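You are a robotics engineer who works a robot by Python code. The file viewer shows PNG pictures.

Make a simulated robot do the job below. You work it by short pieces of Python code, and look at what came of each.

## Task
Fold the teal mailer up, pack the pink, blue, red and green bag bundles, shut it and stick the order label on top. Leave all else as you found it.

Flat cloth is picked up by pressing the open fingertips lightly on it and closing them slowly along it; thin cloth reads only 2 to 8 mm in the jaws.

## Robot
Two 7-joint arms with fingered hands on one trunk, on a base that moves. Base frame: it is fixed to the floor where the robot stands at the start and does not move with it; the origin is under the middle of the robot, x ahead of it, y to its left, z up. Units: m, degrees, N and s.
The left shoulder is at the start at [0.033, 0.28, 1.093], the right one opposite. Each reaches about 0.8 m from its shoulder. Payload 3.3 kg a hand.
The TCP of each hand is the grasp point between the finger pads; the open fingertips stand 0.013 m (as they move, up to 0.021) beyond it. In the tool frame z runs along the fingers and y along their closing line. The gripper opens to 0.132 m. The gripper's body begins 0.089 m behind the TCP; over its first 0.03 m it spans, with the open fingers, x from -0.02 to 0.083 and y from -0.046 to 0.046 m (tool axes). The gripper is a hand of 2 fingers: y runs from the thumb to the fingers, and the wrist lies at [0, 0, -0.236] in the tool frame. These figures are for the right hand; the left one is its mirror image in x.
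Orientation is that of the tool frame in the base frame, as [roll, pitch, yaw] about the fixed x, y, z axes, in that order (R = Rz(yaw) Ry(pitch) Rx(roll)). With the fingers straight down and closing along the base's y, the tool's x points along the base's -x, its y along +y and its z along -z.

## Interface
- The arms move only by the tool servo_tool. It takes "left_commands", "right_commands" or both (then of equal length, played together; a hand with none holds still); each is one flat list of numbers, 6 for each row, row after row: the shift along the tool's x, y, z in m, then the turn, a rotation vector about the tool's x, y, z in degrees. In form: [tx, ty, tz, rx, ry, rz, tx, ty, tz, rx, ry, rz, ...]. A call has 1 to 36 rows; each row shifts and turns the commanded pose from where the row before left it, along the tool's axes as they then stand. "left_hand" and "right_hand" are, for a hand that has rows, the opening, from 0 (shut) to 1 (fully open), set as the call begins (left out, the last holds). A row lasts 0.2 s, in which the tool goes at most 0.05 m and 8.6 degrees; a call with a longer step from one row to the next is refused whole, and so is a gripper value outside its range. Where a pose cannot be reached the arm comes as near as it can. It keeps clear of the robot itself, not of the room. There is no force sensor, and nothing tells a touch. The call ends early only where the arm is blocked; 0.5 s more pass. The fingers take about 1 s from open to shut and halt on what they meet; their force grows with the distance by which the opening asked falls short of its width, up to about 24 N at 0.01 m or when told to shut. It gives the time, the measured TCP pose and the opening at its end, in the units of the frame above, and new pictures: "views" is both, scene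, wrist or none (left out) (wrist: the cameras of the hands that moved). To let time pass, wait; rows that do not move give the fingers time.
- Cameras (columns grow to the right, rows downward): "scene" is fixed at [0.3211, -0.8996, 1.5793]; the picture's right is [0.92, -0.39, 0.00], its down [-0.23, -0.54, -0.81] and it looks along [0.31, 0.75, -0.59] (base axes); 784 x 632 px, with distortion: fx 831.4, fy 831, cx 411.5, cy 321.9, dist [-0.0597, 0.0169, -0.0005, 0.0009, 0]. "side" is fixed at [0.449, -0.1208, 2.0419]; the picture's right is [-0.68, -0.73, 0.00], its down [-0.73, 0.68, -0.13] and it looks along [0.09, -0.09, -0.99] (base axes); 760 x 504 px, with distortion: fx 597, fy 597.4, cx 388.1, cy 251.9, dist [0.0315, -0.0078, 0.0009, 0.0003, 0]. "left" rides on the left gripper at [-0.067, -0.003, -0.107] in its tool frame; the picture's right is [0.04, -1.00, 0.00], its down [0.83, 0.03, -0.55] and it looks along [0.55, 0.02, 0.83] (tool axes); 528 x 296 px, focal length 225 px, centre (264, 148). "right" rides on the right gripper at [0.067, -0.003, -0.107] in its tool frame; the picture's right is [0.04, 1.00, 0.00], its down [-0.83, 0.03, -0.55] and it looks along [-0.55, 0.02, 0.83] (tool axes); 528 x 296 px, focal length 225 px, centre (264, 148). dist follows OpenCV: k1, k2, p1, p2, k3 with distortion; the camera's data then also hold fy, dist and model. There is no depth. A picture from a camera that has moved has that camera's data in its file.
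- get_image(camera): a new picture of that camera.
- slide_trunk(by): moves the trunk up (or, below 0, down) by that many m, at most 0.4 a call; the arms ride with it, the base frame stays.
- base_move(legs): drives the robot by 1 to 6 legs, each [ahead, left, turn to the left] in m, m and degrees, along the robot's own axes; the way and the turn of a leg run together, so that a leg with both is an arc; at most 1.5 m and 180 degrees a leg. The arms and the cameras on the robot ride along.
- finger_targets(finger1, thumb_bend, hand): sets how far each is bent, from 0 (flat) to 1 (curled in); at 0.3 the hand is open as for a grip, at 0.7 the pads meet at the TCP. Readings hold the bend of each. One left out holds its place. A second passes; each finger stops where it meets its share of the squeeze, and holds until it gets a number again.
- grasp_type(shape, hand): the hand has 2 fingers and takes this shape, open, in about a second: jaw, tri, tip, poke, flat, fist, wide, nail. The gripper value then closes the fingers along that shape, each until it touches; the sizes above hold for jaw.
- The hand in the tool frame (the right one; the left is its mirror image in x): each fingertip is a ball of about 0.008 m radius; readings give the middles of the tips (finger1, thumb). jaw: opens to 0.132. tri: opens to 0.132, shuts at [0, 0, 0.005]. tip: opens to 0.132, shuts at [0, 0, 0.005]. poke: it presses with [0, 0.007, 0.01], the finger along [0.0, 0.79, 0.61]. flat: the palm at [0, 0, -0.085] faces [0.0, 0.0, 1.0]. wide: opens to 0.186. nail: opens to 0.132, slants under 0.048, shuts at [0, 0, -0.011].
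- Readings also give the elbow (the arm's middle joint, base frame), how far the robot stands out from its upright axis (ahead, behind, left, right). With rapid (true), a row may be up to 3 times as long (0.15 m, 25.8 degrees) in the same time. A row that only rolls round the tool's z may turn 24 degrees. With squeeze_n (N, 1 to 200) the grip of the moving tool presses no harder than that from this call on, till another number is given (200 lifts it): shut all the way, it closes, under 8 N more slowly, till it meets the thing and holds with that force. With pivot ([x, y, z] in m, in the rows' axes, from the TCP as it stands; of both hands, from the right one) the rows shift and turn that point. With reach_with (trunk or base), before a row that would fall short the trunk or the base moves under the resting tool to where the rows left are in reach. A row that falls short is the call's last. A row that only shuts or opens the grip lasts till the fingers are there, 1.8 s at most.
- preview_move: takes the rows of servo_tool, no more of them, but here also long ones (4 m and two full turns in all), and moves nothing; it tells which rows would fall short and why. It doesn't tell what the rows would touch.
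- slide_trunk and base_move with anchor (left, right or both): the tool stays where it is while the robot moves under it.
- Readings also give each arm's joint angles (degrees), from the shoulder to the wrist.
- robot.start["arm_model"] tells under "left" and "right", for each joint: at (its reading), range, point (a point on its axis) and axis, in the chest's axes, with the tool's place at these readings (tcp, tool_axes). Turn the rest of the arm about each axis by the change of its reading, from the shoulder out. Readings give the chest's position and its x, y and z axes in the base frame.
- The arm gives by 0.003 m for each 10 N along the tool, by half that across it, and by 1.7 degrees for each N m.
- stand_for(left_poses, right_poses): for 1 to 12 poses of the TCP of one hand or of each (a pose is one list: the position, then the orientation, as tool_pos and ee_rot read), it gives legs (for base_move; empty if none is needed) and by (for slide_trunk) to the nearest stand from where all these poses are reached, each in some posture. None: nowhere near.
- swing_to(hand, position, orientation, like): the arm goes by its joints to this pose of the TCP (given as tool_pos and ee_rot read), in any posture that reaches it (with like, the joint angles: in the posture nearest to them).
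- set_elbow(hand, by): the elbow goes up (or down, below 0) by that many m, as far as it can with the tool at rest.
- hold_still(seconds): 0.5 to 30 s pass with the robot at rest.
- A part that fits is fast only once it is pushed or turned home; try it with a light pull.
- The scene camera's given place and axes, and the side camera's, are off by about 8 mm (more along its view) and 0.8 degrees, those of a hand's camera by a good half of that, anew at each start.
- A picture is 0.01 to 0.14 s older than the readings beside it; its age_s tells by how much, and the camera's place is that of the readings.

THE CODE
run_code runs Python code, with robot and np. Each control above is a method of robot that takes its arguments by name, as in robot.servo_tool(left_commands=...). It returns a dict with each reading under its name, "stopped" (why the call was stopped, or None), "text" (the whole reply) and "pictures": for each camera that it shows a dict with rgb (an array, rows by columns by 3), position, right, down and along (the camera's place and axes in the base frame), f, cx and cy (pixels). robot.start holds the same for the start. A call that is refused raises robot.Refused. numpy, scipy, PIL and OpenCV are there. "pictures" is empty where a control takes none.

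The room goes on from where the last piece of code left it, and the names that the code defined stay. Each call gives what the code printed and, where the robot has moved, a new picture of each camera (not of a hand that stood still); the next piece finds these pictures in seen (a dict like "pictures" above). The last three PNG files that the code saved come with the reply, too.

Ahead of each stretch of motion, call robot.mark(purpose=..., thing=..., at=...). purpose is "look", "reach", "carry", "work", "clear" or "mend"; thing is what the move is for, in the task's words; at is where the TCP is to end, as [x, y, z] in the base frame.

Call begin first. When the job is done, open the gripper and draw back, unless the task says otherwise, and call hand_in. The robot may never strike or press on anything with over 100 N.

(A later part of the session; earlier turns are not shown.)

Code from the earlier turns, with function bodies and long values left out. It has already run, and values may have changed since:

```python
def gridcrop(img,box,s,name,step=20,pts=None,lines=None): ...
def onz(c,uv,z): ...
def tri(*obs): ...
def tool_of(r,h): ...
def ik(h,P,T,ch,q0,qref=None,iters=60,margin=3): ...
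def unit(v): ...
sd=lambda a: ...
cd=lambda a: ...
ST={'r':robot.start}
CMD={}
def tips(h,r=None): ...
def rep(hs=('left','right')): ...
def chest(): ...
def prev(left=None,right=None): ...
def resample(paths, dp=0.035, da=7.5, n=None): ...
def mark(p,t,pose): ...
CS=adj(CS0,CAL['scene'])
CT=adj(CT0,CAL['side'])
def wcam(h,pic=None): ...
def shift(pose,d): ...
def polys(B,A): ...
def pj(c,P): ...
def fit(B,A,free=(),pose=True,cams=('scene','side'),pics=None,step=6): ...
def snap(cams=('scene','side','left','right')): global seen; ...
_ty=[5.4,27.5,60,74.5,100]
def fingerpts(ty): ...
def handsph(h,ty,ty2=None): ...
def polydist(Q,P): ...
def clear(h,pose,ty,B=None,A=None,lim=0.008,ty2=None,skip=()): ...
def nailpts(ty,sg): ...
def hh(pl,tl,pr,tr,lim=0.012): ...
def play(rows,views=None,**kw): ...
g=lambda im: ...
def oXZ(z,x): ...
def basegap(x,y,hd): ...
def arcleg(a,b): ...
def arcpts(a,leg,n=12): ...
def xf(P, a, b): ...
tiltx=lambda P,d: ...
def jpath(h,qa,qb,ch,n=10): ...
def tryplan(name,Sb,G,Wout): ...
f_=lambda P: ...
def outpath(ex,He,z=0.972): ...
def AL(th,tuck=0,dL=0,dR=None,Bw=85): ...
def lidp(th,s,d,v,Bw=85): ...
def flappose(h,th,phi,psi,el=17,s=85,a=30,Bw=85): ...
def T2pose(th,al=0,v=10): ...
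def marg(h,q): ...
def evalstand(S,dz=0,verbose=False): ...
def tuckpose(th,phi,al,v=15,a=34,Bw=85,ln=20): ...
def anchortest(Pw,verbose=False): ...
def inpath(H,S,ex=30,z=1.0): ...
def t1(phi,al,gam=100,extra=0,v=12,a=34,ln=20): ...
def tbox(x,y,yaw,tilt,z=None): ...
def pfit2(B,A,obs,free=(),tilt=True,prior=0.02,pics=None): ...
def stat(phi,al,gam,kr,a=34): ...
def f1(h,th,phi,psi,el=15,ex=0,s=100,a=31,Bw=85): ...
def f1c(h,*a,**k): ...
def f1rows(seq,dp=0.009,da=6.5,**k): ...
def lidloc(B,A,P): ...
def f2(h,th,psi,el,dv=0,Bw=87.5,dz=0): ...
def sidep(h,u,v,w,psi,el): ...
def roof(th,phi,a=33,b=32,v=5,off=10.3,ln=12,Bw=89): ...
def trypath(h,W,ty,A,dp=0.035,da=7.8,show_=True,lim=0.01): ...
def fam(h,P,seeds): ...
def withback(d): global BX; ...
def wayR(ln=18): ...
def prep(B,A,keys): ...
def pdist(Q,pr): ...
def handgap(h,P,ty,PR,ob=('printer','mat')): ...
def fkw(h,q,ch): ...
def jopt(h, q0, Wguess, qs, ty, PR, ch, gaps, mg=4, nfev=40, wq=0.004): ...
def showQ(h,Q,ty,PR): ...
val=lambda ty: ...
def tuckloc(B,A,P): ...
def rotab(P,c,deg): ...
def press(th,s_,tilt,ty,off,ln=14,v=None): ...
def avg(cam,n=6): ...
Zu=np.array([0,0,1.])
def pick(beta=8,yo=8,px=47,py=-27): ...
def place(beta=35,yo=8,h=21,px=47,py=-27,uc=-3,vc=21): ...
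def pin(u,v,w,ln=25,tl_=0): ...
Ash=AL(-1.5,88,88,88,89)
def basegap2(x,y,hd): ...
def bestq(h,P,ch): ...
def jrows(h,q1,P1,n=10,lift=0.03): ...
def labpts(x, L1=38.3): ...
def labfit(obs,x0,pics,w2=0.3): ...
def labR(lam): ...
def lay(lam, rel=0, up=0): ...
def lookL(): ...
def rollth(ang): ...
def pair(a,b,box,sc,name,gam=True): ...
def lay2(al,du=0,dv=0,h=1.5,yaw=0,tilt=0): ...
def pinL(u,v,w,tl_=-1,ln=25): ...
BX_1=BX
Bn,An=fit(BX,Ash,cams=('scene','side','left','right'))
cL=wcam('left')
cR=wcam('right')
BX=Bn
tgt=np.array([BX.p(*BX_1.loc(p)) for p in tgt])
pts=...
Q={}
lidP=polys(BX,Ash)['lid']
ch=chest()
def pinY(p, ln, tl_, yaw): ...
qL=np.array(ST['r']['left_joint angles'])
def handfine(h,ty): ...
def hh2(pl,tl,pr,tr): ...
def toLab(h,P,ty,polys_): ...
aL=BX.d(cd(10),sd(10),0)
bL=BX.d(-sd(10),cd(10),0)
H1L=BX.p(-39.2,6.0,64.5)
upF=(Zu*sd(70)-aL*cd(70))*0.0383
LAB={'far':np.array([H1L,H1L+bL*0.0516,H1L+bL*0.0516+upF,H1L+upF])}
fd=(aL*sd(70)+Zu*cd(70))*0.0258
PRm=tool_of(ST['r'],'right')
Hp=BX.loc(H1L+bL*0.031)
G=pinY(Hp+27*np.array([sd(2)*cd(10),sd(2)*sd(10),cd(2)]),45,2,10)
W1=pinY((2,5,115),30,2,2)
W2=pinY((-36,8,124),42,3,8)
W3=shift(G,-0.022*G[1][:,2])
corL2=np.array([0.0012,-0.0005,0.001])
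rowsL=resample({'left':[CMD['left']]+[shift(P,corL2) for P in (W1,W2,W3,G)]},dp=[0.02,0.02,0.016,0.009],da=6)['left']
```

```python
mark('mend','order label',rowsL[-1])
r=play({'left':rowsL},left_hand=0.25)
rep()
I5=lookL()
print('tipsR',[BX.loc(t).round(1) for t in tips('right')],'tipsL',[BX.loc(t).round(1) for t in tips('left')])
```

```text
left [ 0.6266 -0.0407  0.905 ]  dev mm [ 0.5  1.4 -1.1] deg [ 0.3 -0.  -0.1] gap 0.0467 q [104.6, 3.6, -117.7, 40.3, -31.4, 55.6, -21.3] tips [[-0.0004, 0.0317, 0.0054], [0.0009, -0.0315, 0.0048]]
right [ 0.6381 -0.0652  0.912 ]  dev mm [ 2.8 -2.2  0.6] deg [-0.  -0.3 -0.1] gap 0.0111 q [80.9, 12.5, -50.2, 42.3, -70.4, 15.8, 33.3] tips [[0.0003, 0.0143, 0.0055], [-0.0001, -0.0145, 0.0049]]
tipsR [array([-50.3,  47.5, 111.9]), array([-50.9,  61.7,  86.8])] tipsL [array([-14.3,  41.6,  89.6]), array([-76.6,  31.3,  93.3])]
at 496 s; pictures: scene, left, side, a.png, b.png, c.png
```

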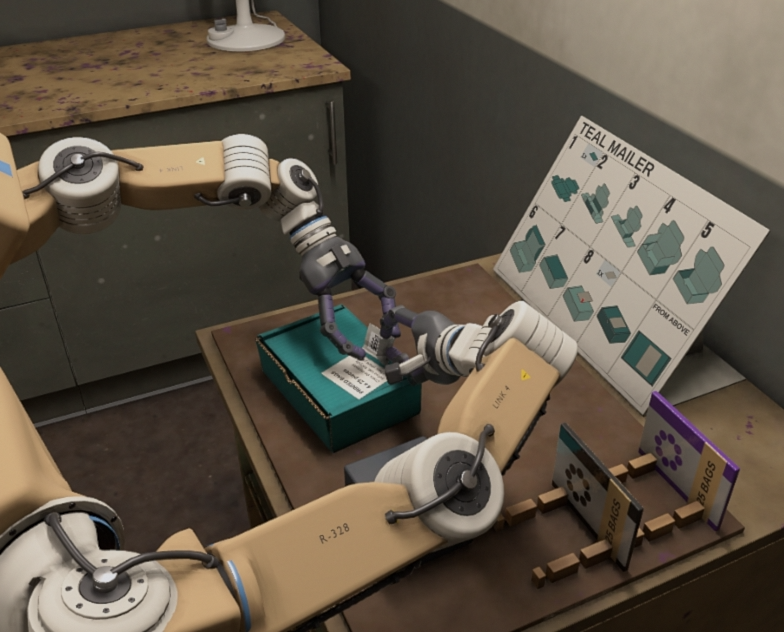

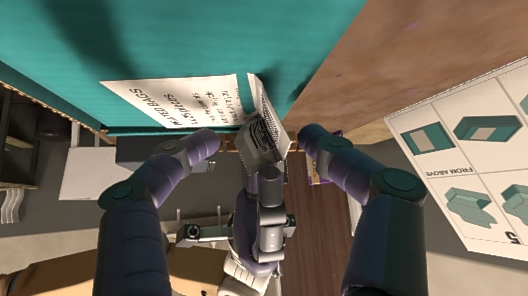

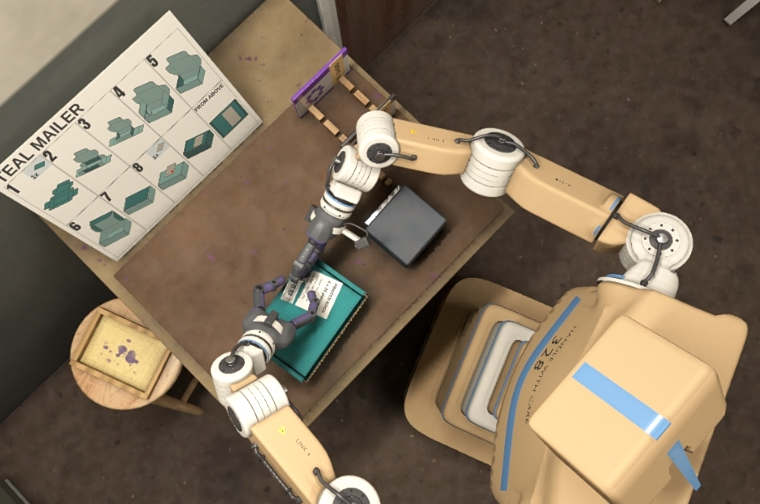

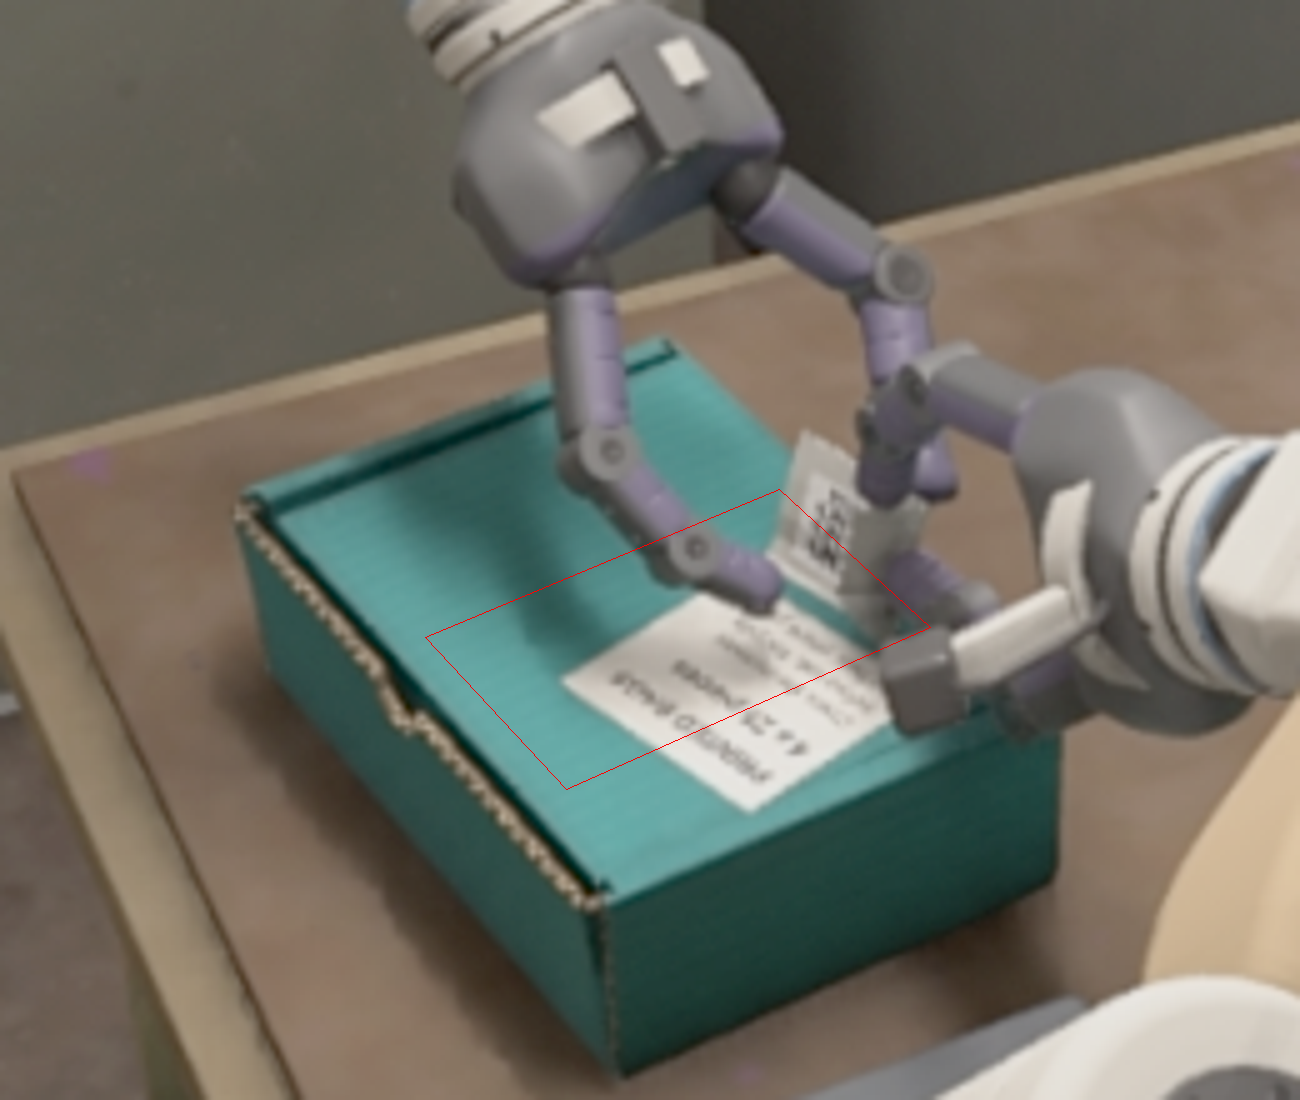

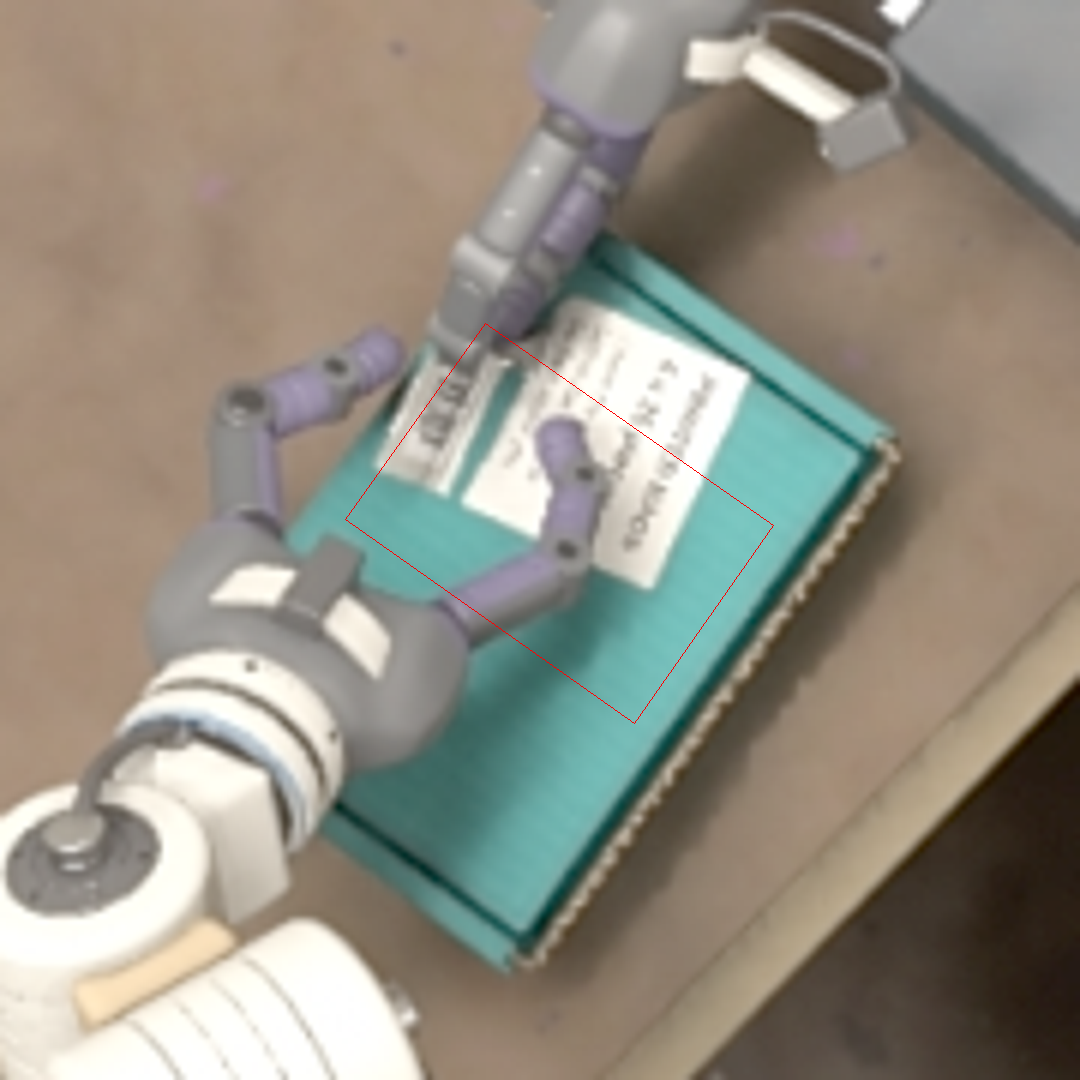

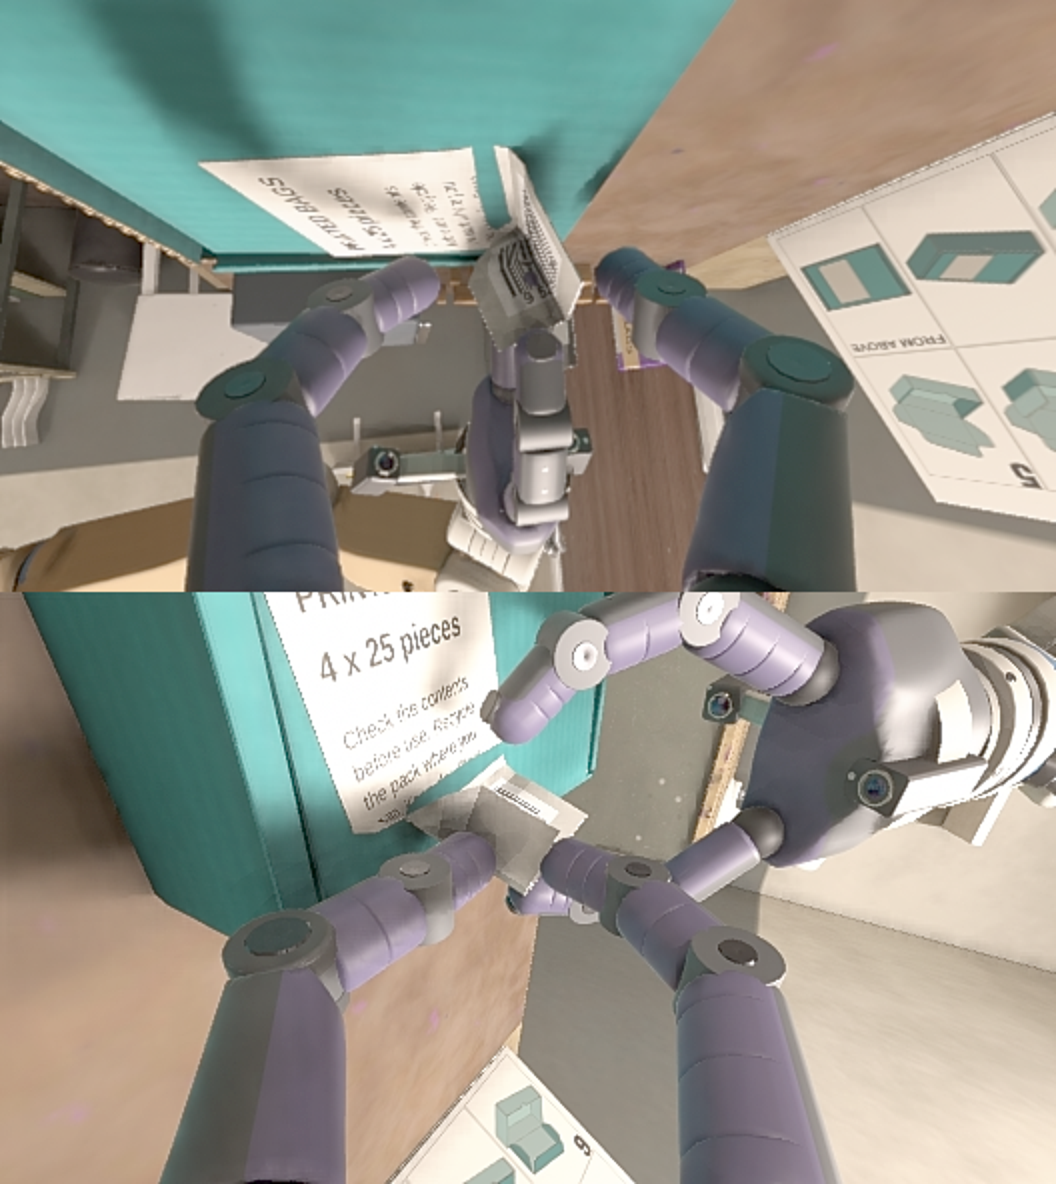

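```python
s=snap();cL=wcam('left');cR=wcam('right')
gridcrop(g(I5[2]),(200,60,330,200),8,'/tmp/a.png',step=20,pts=pj(cL,np.array([tips('left').mean(0)])))
gridcrop(g(I5[3]),(190,60,310,175),9,'/tmp/b.png',step=20,pts=pj(cR,np.array([tips('left').mean(0)])))
B2,_=fit(BX,Ash,cams=('side',));print(BX.loc(B2.c).round(1))
B3,_=fit(BX,Ash,cams=('scene','side'));print(BX.loc(B3.c).round(1))
lidP=polys(BX,Ash)['lid']
gridcrop(g(I5[1]),(235,250,380,390),7.5,'/tmp/c.png',step=20,lines=[pj(CT,np.vstack([lidP,lidP[:1]]))])
```

```text
box [ 0.5766 -0.0205] -169.16 {}
[-0.3  2.4  0. ]
box [ 0.5751 -0.0198] -168.66 {}
[1.1 1.3 0. ]
at 496 s; pictures: a.png, b.png, c.png
```

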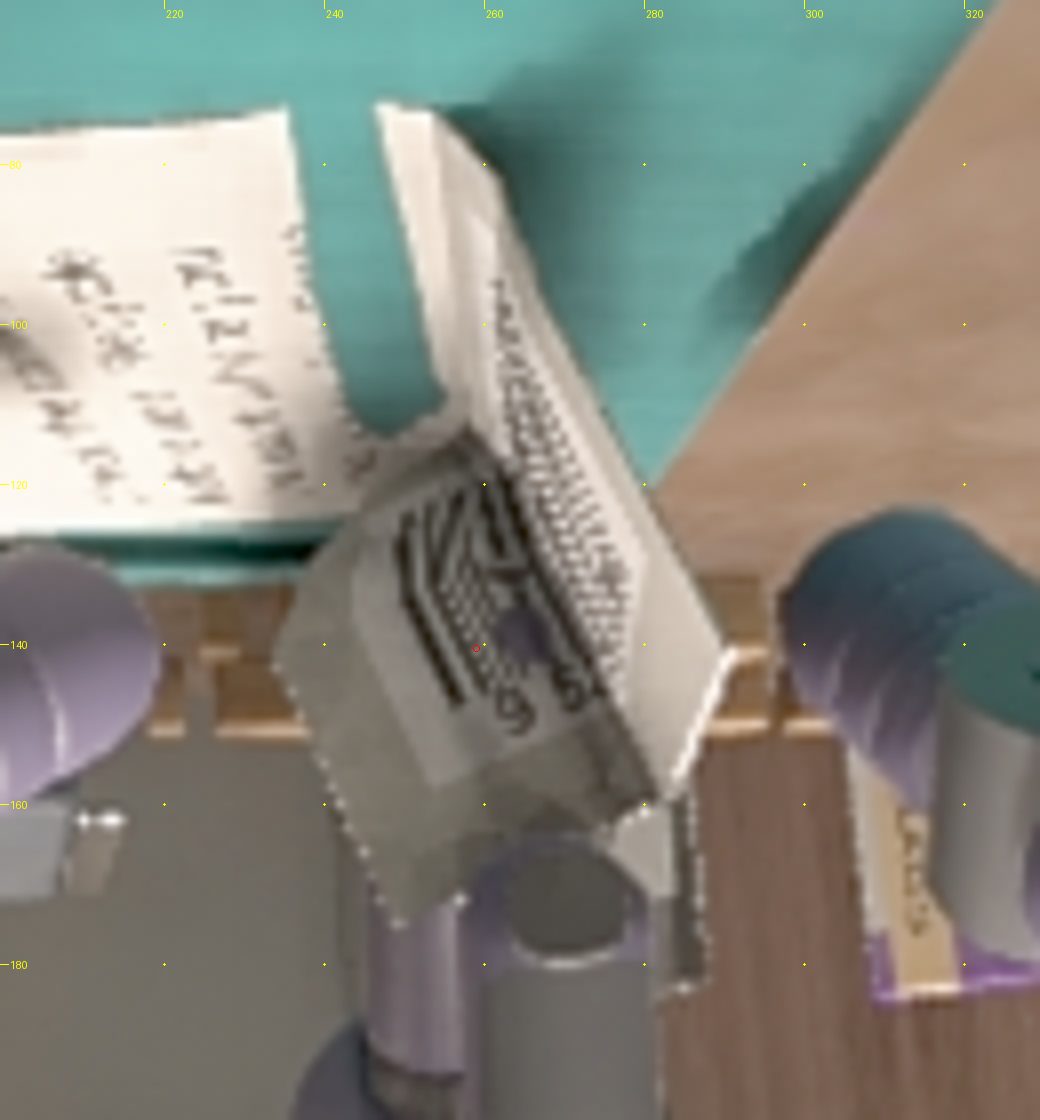

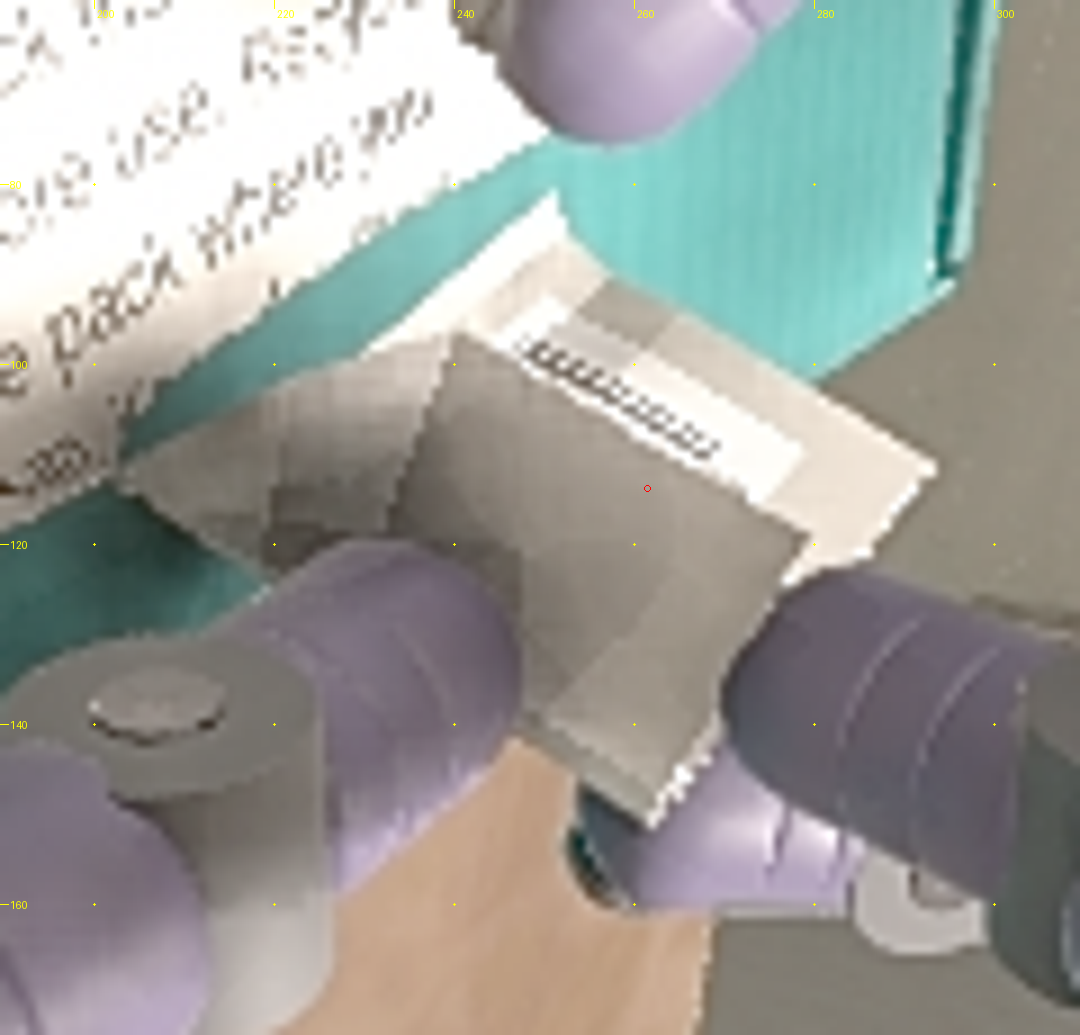

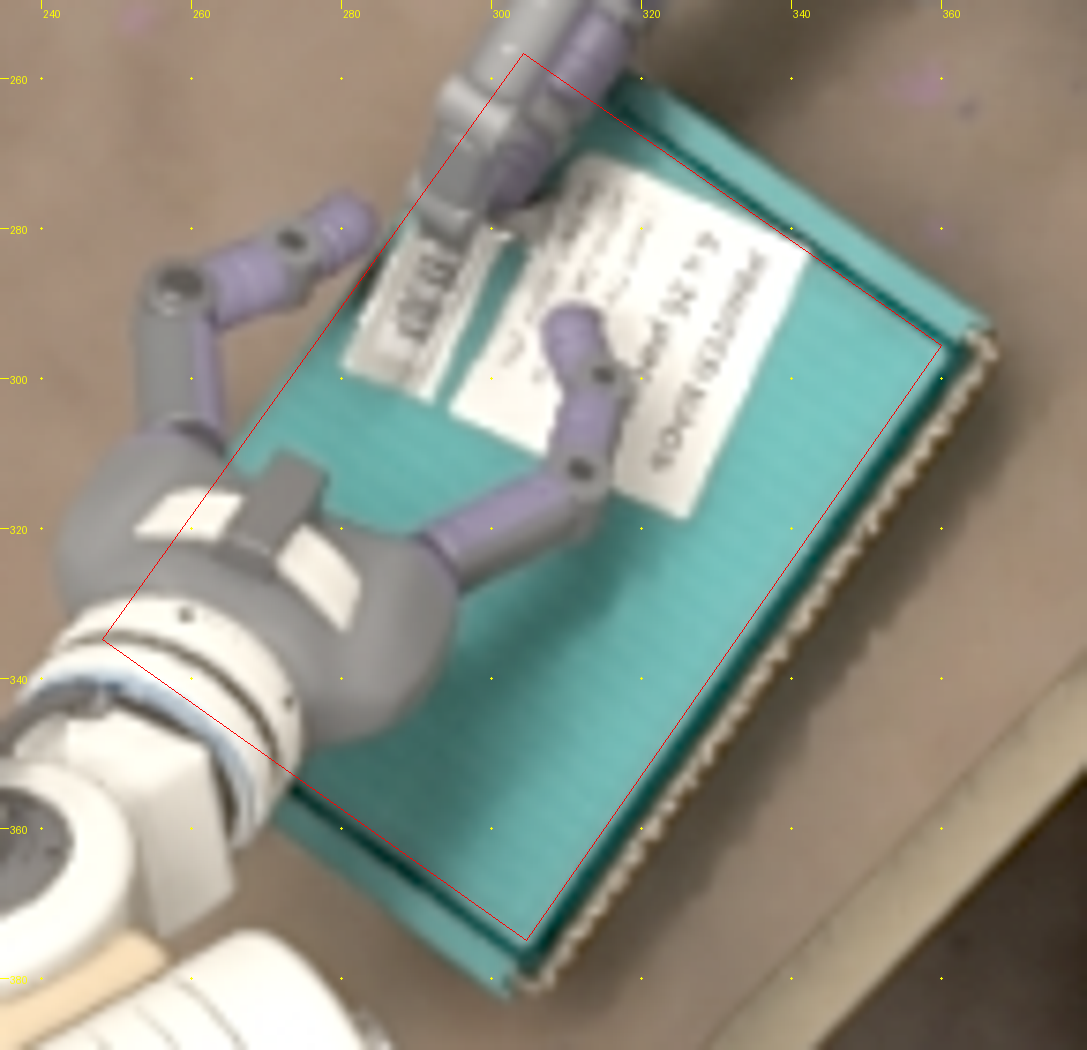

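```python
C0=CMD['right'];CL=CMD['left']
E1=shift(C0,-0.003*C0[1][:,2]+Zu*0.001);E2=shift(C0,-0.006*C0[1][:,2]+Zu*0.002)
mark('mend','order label',CL)
r=play({'left':[CL]*5,'right':[C0,E1,E2,E2,E2]},left_hand=0,squeeze_n=10)
rep()
I6=lookL()
print('tipsR',[BX.loc(t).round(1) for t in tips('right')],'tipsL',[BX.loc(t).round(1) for t in tips('left')])
```

```text
left [ 0.6236 -0.0412  0.9052]  dev mm [-2.5  0.9 -0.9] deg [ 0.2 -0.1 -0.1] gap 0.0019 q [104.7, 3.8, -117.4, 40.9, -31.6, 55.1, -21.3] tips [[0.0001, -0.0017, 0.0032], [0.0003, -0.013, 0.0039]]
right [ 0.6383 -0.0683  0.916 ]  dev mm [ 1.7 -0.2 -0.2] deg [-0.  -0.2  0.2] gap 0.0093 q [81.0, 13.2, -49.7, 43.3, -71.1, 15.8, 33.8] tips [[0.0004, 0.0129, 0.006], [0.0006, -0.0144, 0.0045]]
tipsR [array([-49.7,  50.8, 114.4]), array([-49.7,  65.1,  91.1])] tipsL [array([-43.9,  34.6,  93. ]), array([-55.2,  33.3,  93. ])]
at 500 s; pictures: scene, right, left, side, a.png, b.png, c.png
```

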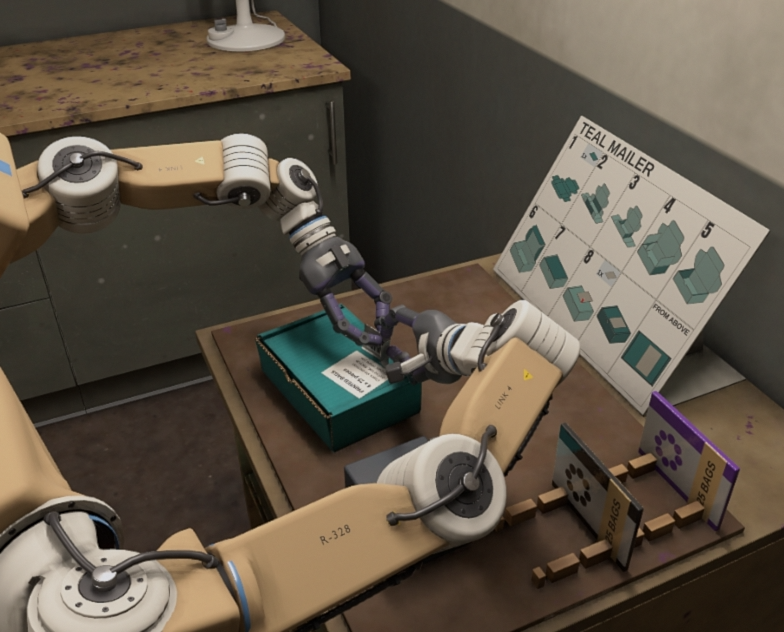

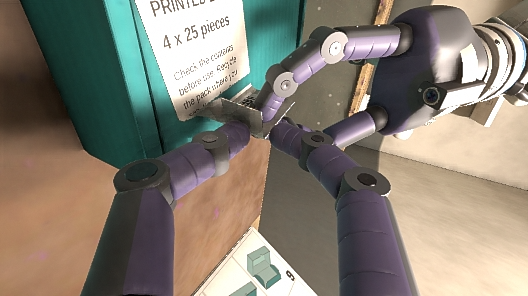

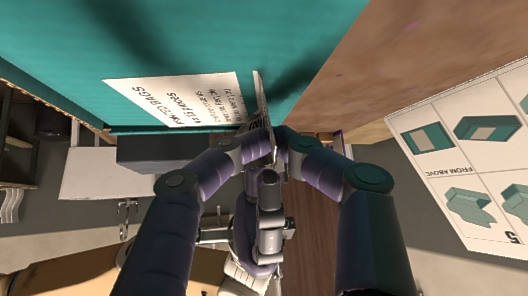

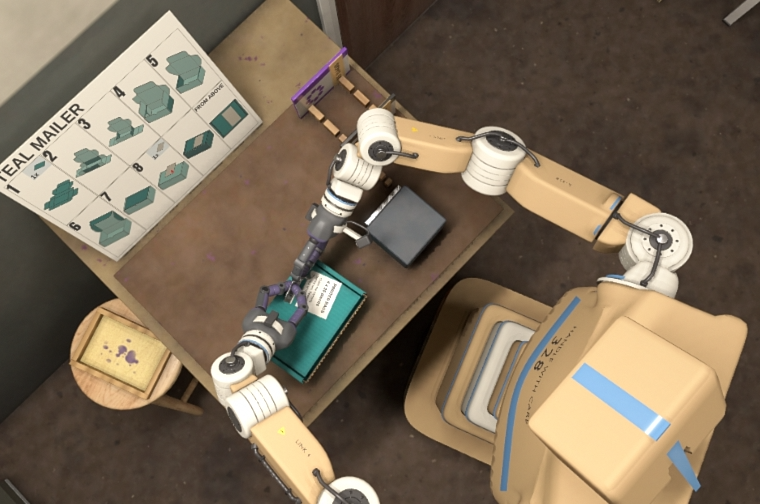

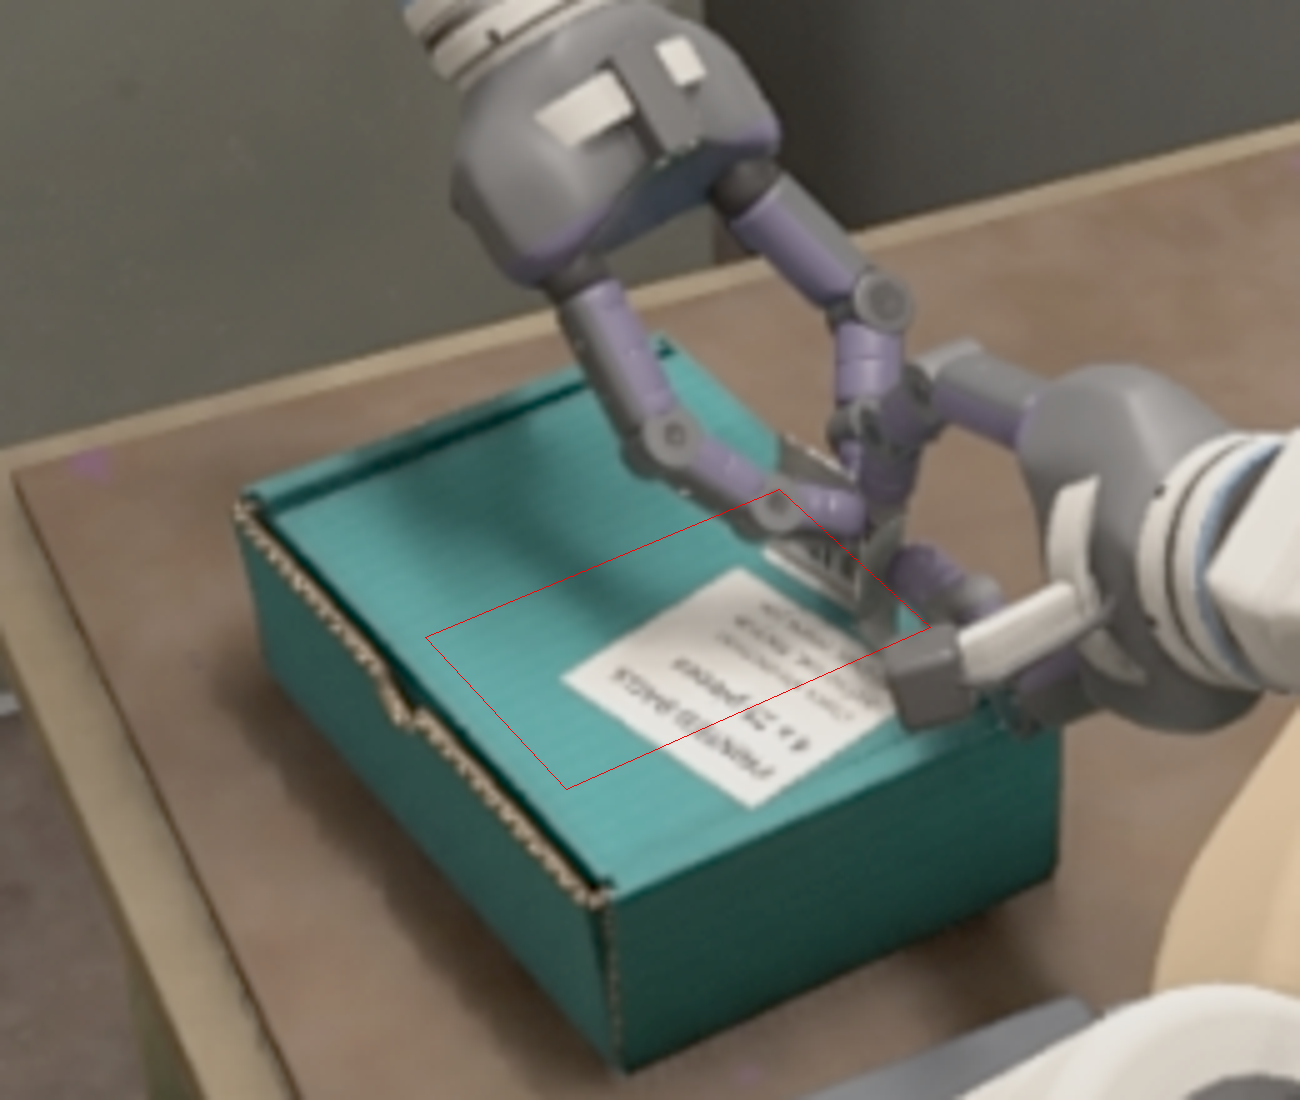

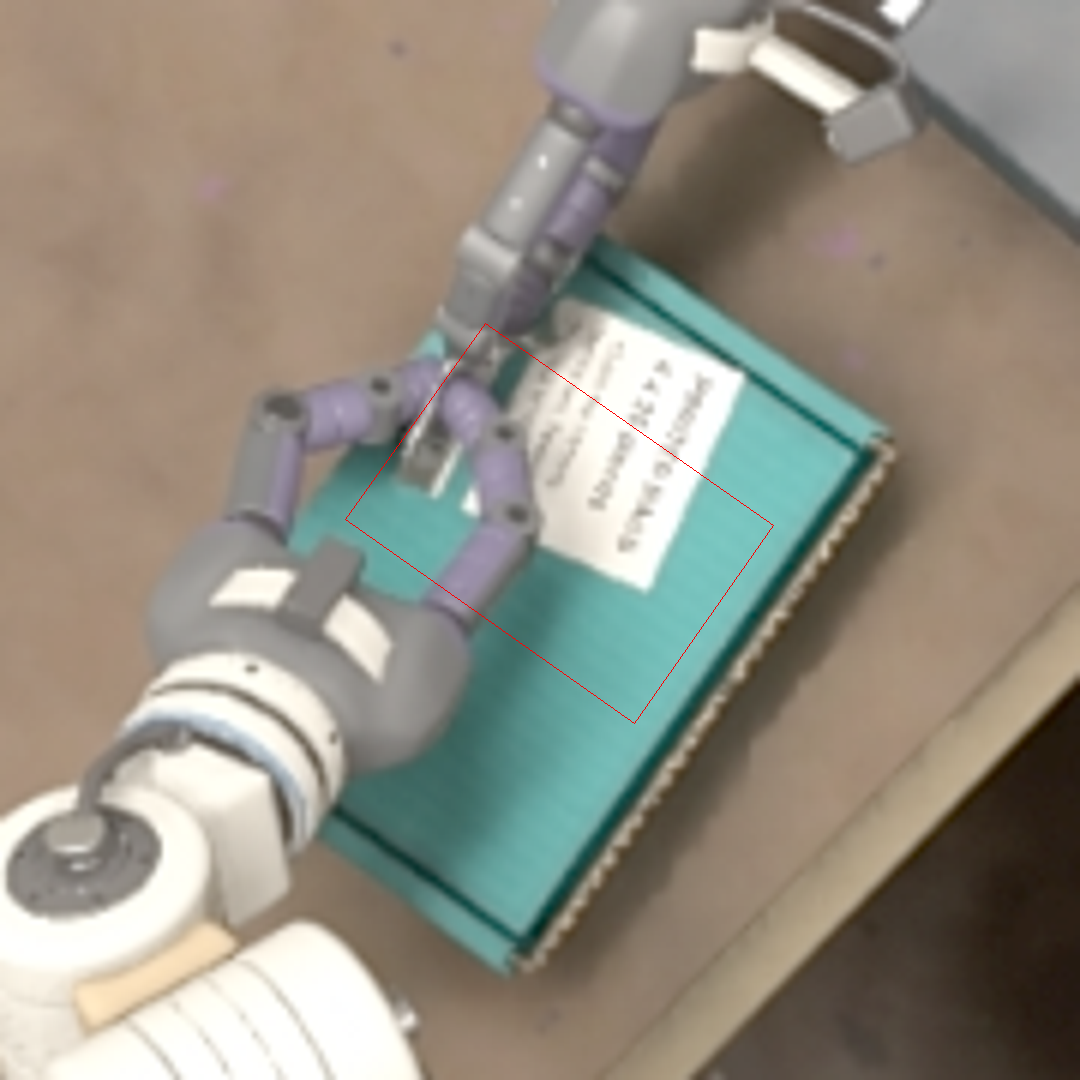

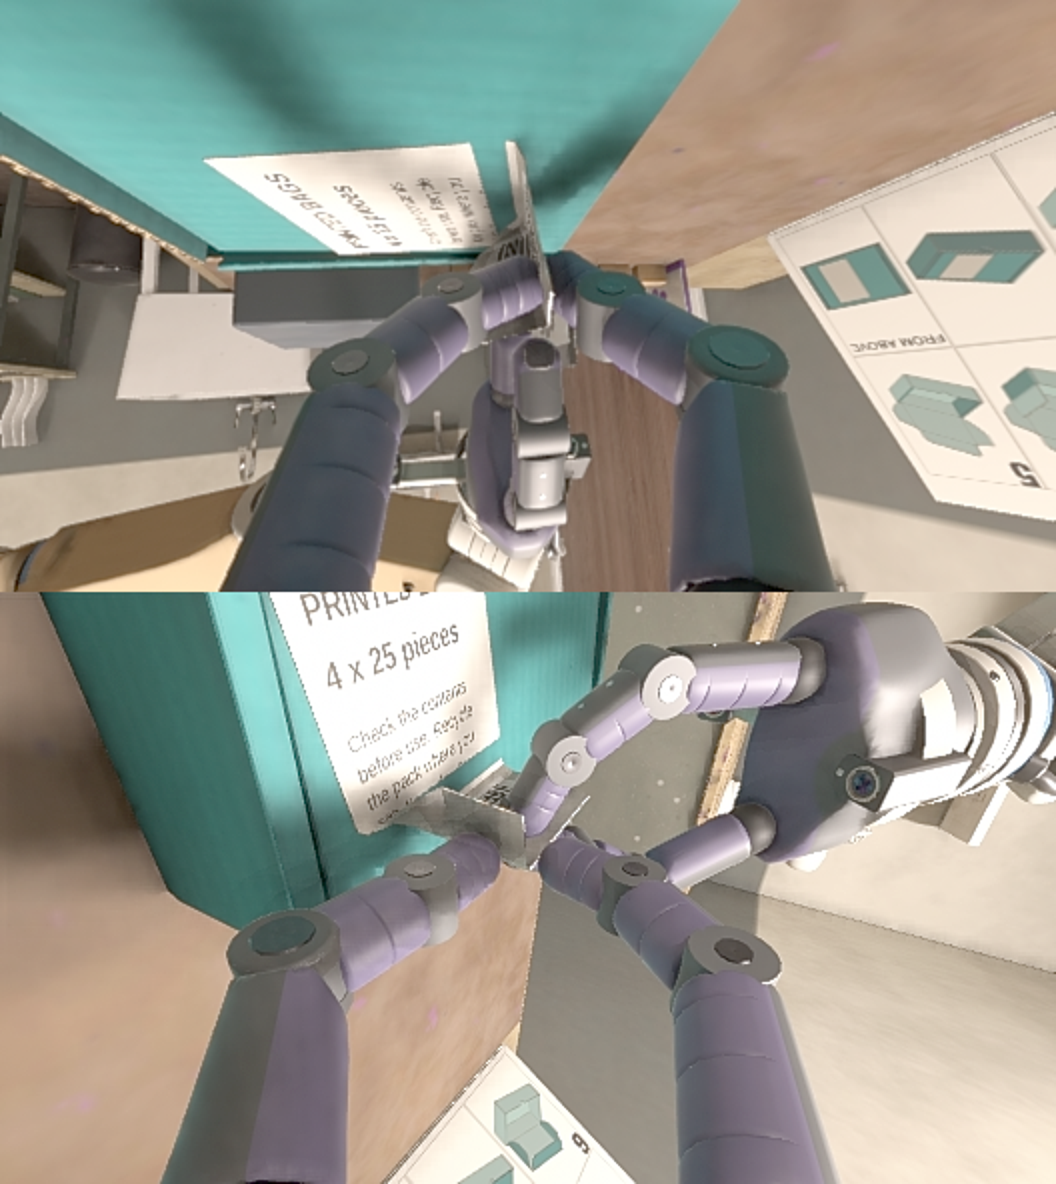

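```python
def pressR(u,v,w,pitch=50,yo=0,ty=8):
    # right hand from the right side, thumb below; (u,v,w): end of the thumb's nail
    z=BX.d(-sd(yo)*cd(pitch),-cd(yo)*cd(pitch),-sd(pitch));T=oXZ(z,BX.d(cd(yo),-sd(yo),0))
    return (BX.p(u,v,w)-T@nailpts(ty,-1).mean(0),T)
C0=CMD['right'];PLm=tool_of(ST['r'],'left')
print('x',(BX.R.T@C0[1]).round(2).T, nailpts(8,-1))
R1=shift(C0,-0.020*C0[1][:,2]+BX.d(-1,0,0)*0.004);R2=shift(C0,-0.044*C0[1][:,2]+BX.d(-1,0,0)*0.003+Zu*0.003)
R3=pressR(0,98,112,40);R4=pressR(44,80,92,50);R5=pressR(47,76,70,50);R6=pressR(47,76,60,50)
rows1=resample({'right':[C0,R1,R2]},dp=0.012)['right']
rows2=resample({'right':[R2,R3,R4,R5,R6]},dp=[0.03,0.03,0.014,0.005],da=6)['right']
ch=chest();q=np.array(ST['r']['right_joint angles'])
for P in rows1+rows2:
    q,e,pts_=ik('right',*P,ch,q,qref=q,iters=30)
    print(BX.loc(P[0]).round(0),hh2(PLm,8,P,10),clear('right',P,9,BX,Ash,0.008),q.round(0),pts_[3].round(2))
r=prev(right=rows1+rows2)
```

```text
x [[ 1.    0.03  0.01]
 [ 0.   -0.47  0.88]
 [ 0.03 -0.88 -0.47]] [[-0.0063 -0.0112  0.0173]
 [ 0.0063 -0.0112  0.0173]]
[-51.  72. 111.] tnail/tnail 14.1 [] [ 81.  15. -49.  44. -72.  16.  34.] [ 0.54 -0.45  1.04]
[-53.  81. 117.] tnail/tnail 25.3 [] [ 82.  16. -49.  44. -74.  17.  34.] [ 0.54 -0.46  1.05]
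[-53.  91. 123.] fnail/tnail 35.9 [] [ 82.  17. -48.  46. -75.  17.  35.] [ 0.54 -0.46  1.05]
[-53. 100. 130.] fnail/tnail 46.8 [] [ 82.  19. -47.  47. -76.  17.  35.] [ 0.54 -0.47  1.05]
[-28. 102. 131.] fnail/tnail 48.1 [] [ 80.  21. -44.  62. -78.   9.  46.] [ 0.54 -0.49  1.04]
[ -4. 104. 132.] fnail/fnail 53.4 [] [ 80.  23. -45.  73. -81.   4.  56.] [ 0.54 -0.49  1.04]
[ 19.  95. 123.] fmid/fnail 50.1 [] [ 83.  22. -51.  80. -81.   2.  65.] [ 0.54 -0.49  1.05]
[ 42.  83. 113.] fmid/fnail 53.1 [] [ 86.  20. -57.  84. -81.   1.  73.] [ 0.54 -0.47  1.07]
[ 46.  80. 101.] fmid/fnail 55.2 [] [ 85.  20. -57.  85. -80.  -0.  73.] [ 0.54 -0.47  1.06]
[47. 79. 90.] fmid/fnail 58.1 [] [ 83.  20. -58.  86. -79.  -1.  72.] [ 0.54 -0.47  1.05]
[47. 79. 85.] fmid/fmid 59.6 ['lid/ttip 8'] [ 83.  20. -58.  86. -79.  -2.  72.] [ 0.54 -0.47  1.05]
[47. 79. 81.] fmid/fmid 60.0 ['lid/ttip 3', 'dL/tdist 5', 'sL/tdist 7', 'tL/tdist 5', 'iL/tdist 5'] [ 82.  20. -58.  86. -78.  -2.  72.] [ 0.54 -0.47  1.04]
every row is in reach
right fingertips at the last pose, as now bent (base frame): [[0.545, -0.093, 0.894], [0.55, -0.114, 0.878]]
at 500 s; pictures: scene, side
```

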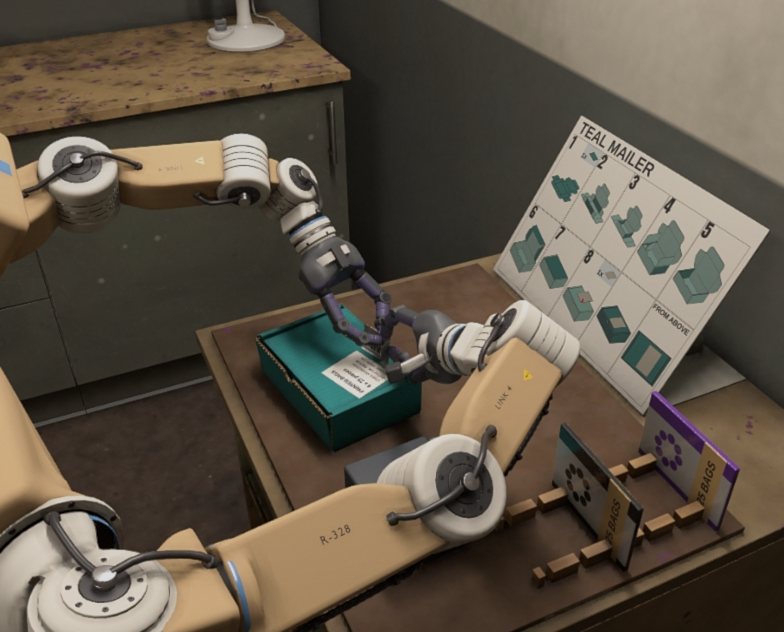

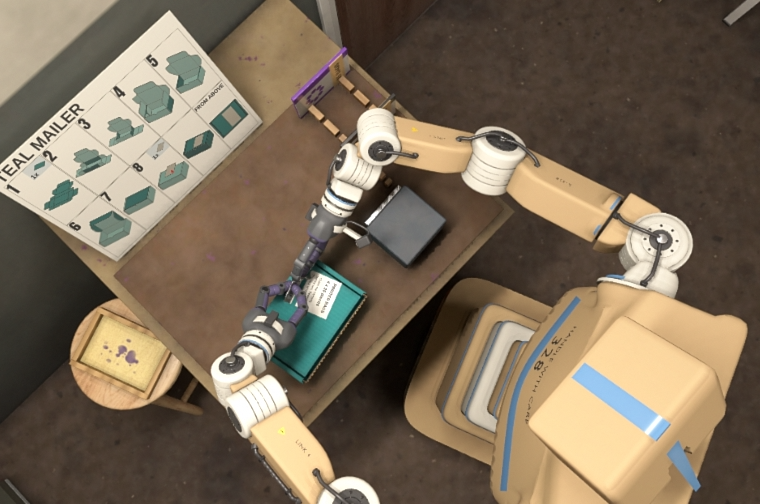

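```python
mark('mend','order label',rows1[-1])
r=play({'right':rows1})
rep()
I7=lookL()
print('tipsR',[BX.loc(t).round(1) for t in tips('right')],'tipsL',[BX.loc(t).round(1) for t in tips('left')])
```

```text
left [ 0.6239 -0.0415  0.9052]  dev mm [-2.2  0.6 -0.9] deg [ 0.1 -0.  -0.1] gap 0.0019 q [104.6, 3.8, -117.5, 40.8, -31.5, 55.1, -21.3] tips [[0.0001, -0.0017, 0.0032], [0.0003, -0.013, 0.0039]]
right [ 0.6494 -0.1062  0.9398]  dev mm [ 0.4 -1.1 -0.2] deg [-0.  -0.2  0.1] gap 0.0093 q [83.1, 20.2, -52.3, 49.9, -72.4, 20.5, 38.1] tips [[0.0004, 0.0129, 0.006], [0.0006, -0.0144, 0.0045]]
tipsR [array([-52.4,  90.2, 138.2]), array([-52.4, 104.5, 114.9])] tipsL [array([-44.1,  34.9,  93. ]), array([-55.4,  33.6,  93. ])]
at 502 s; pictures: scene, right, side, a.png, b.png, c.png
```

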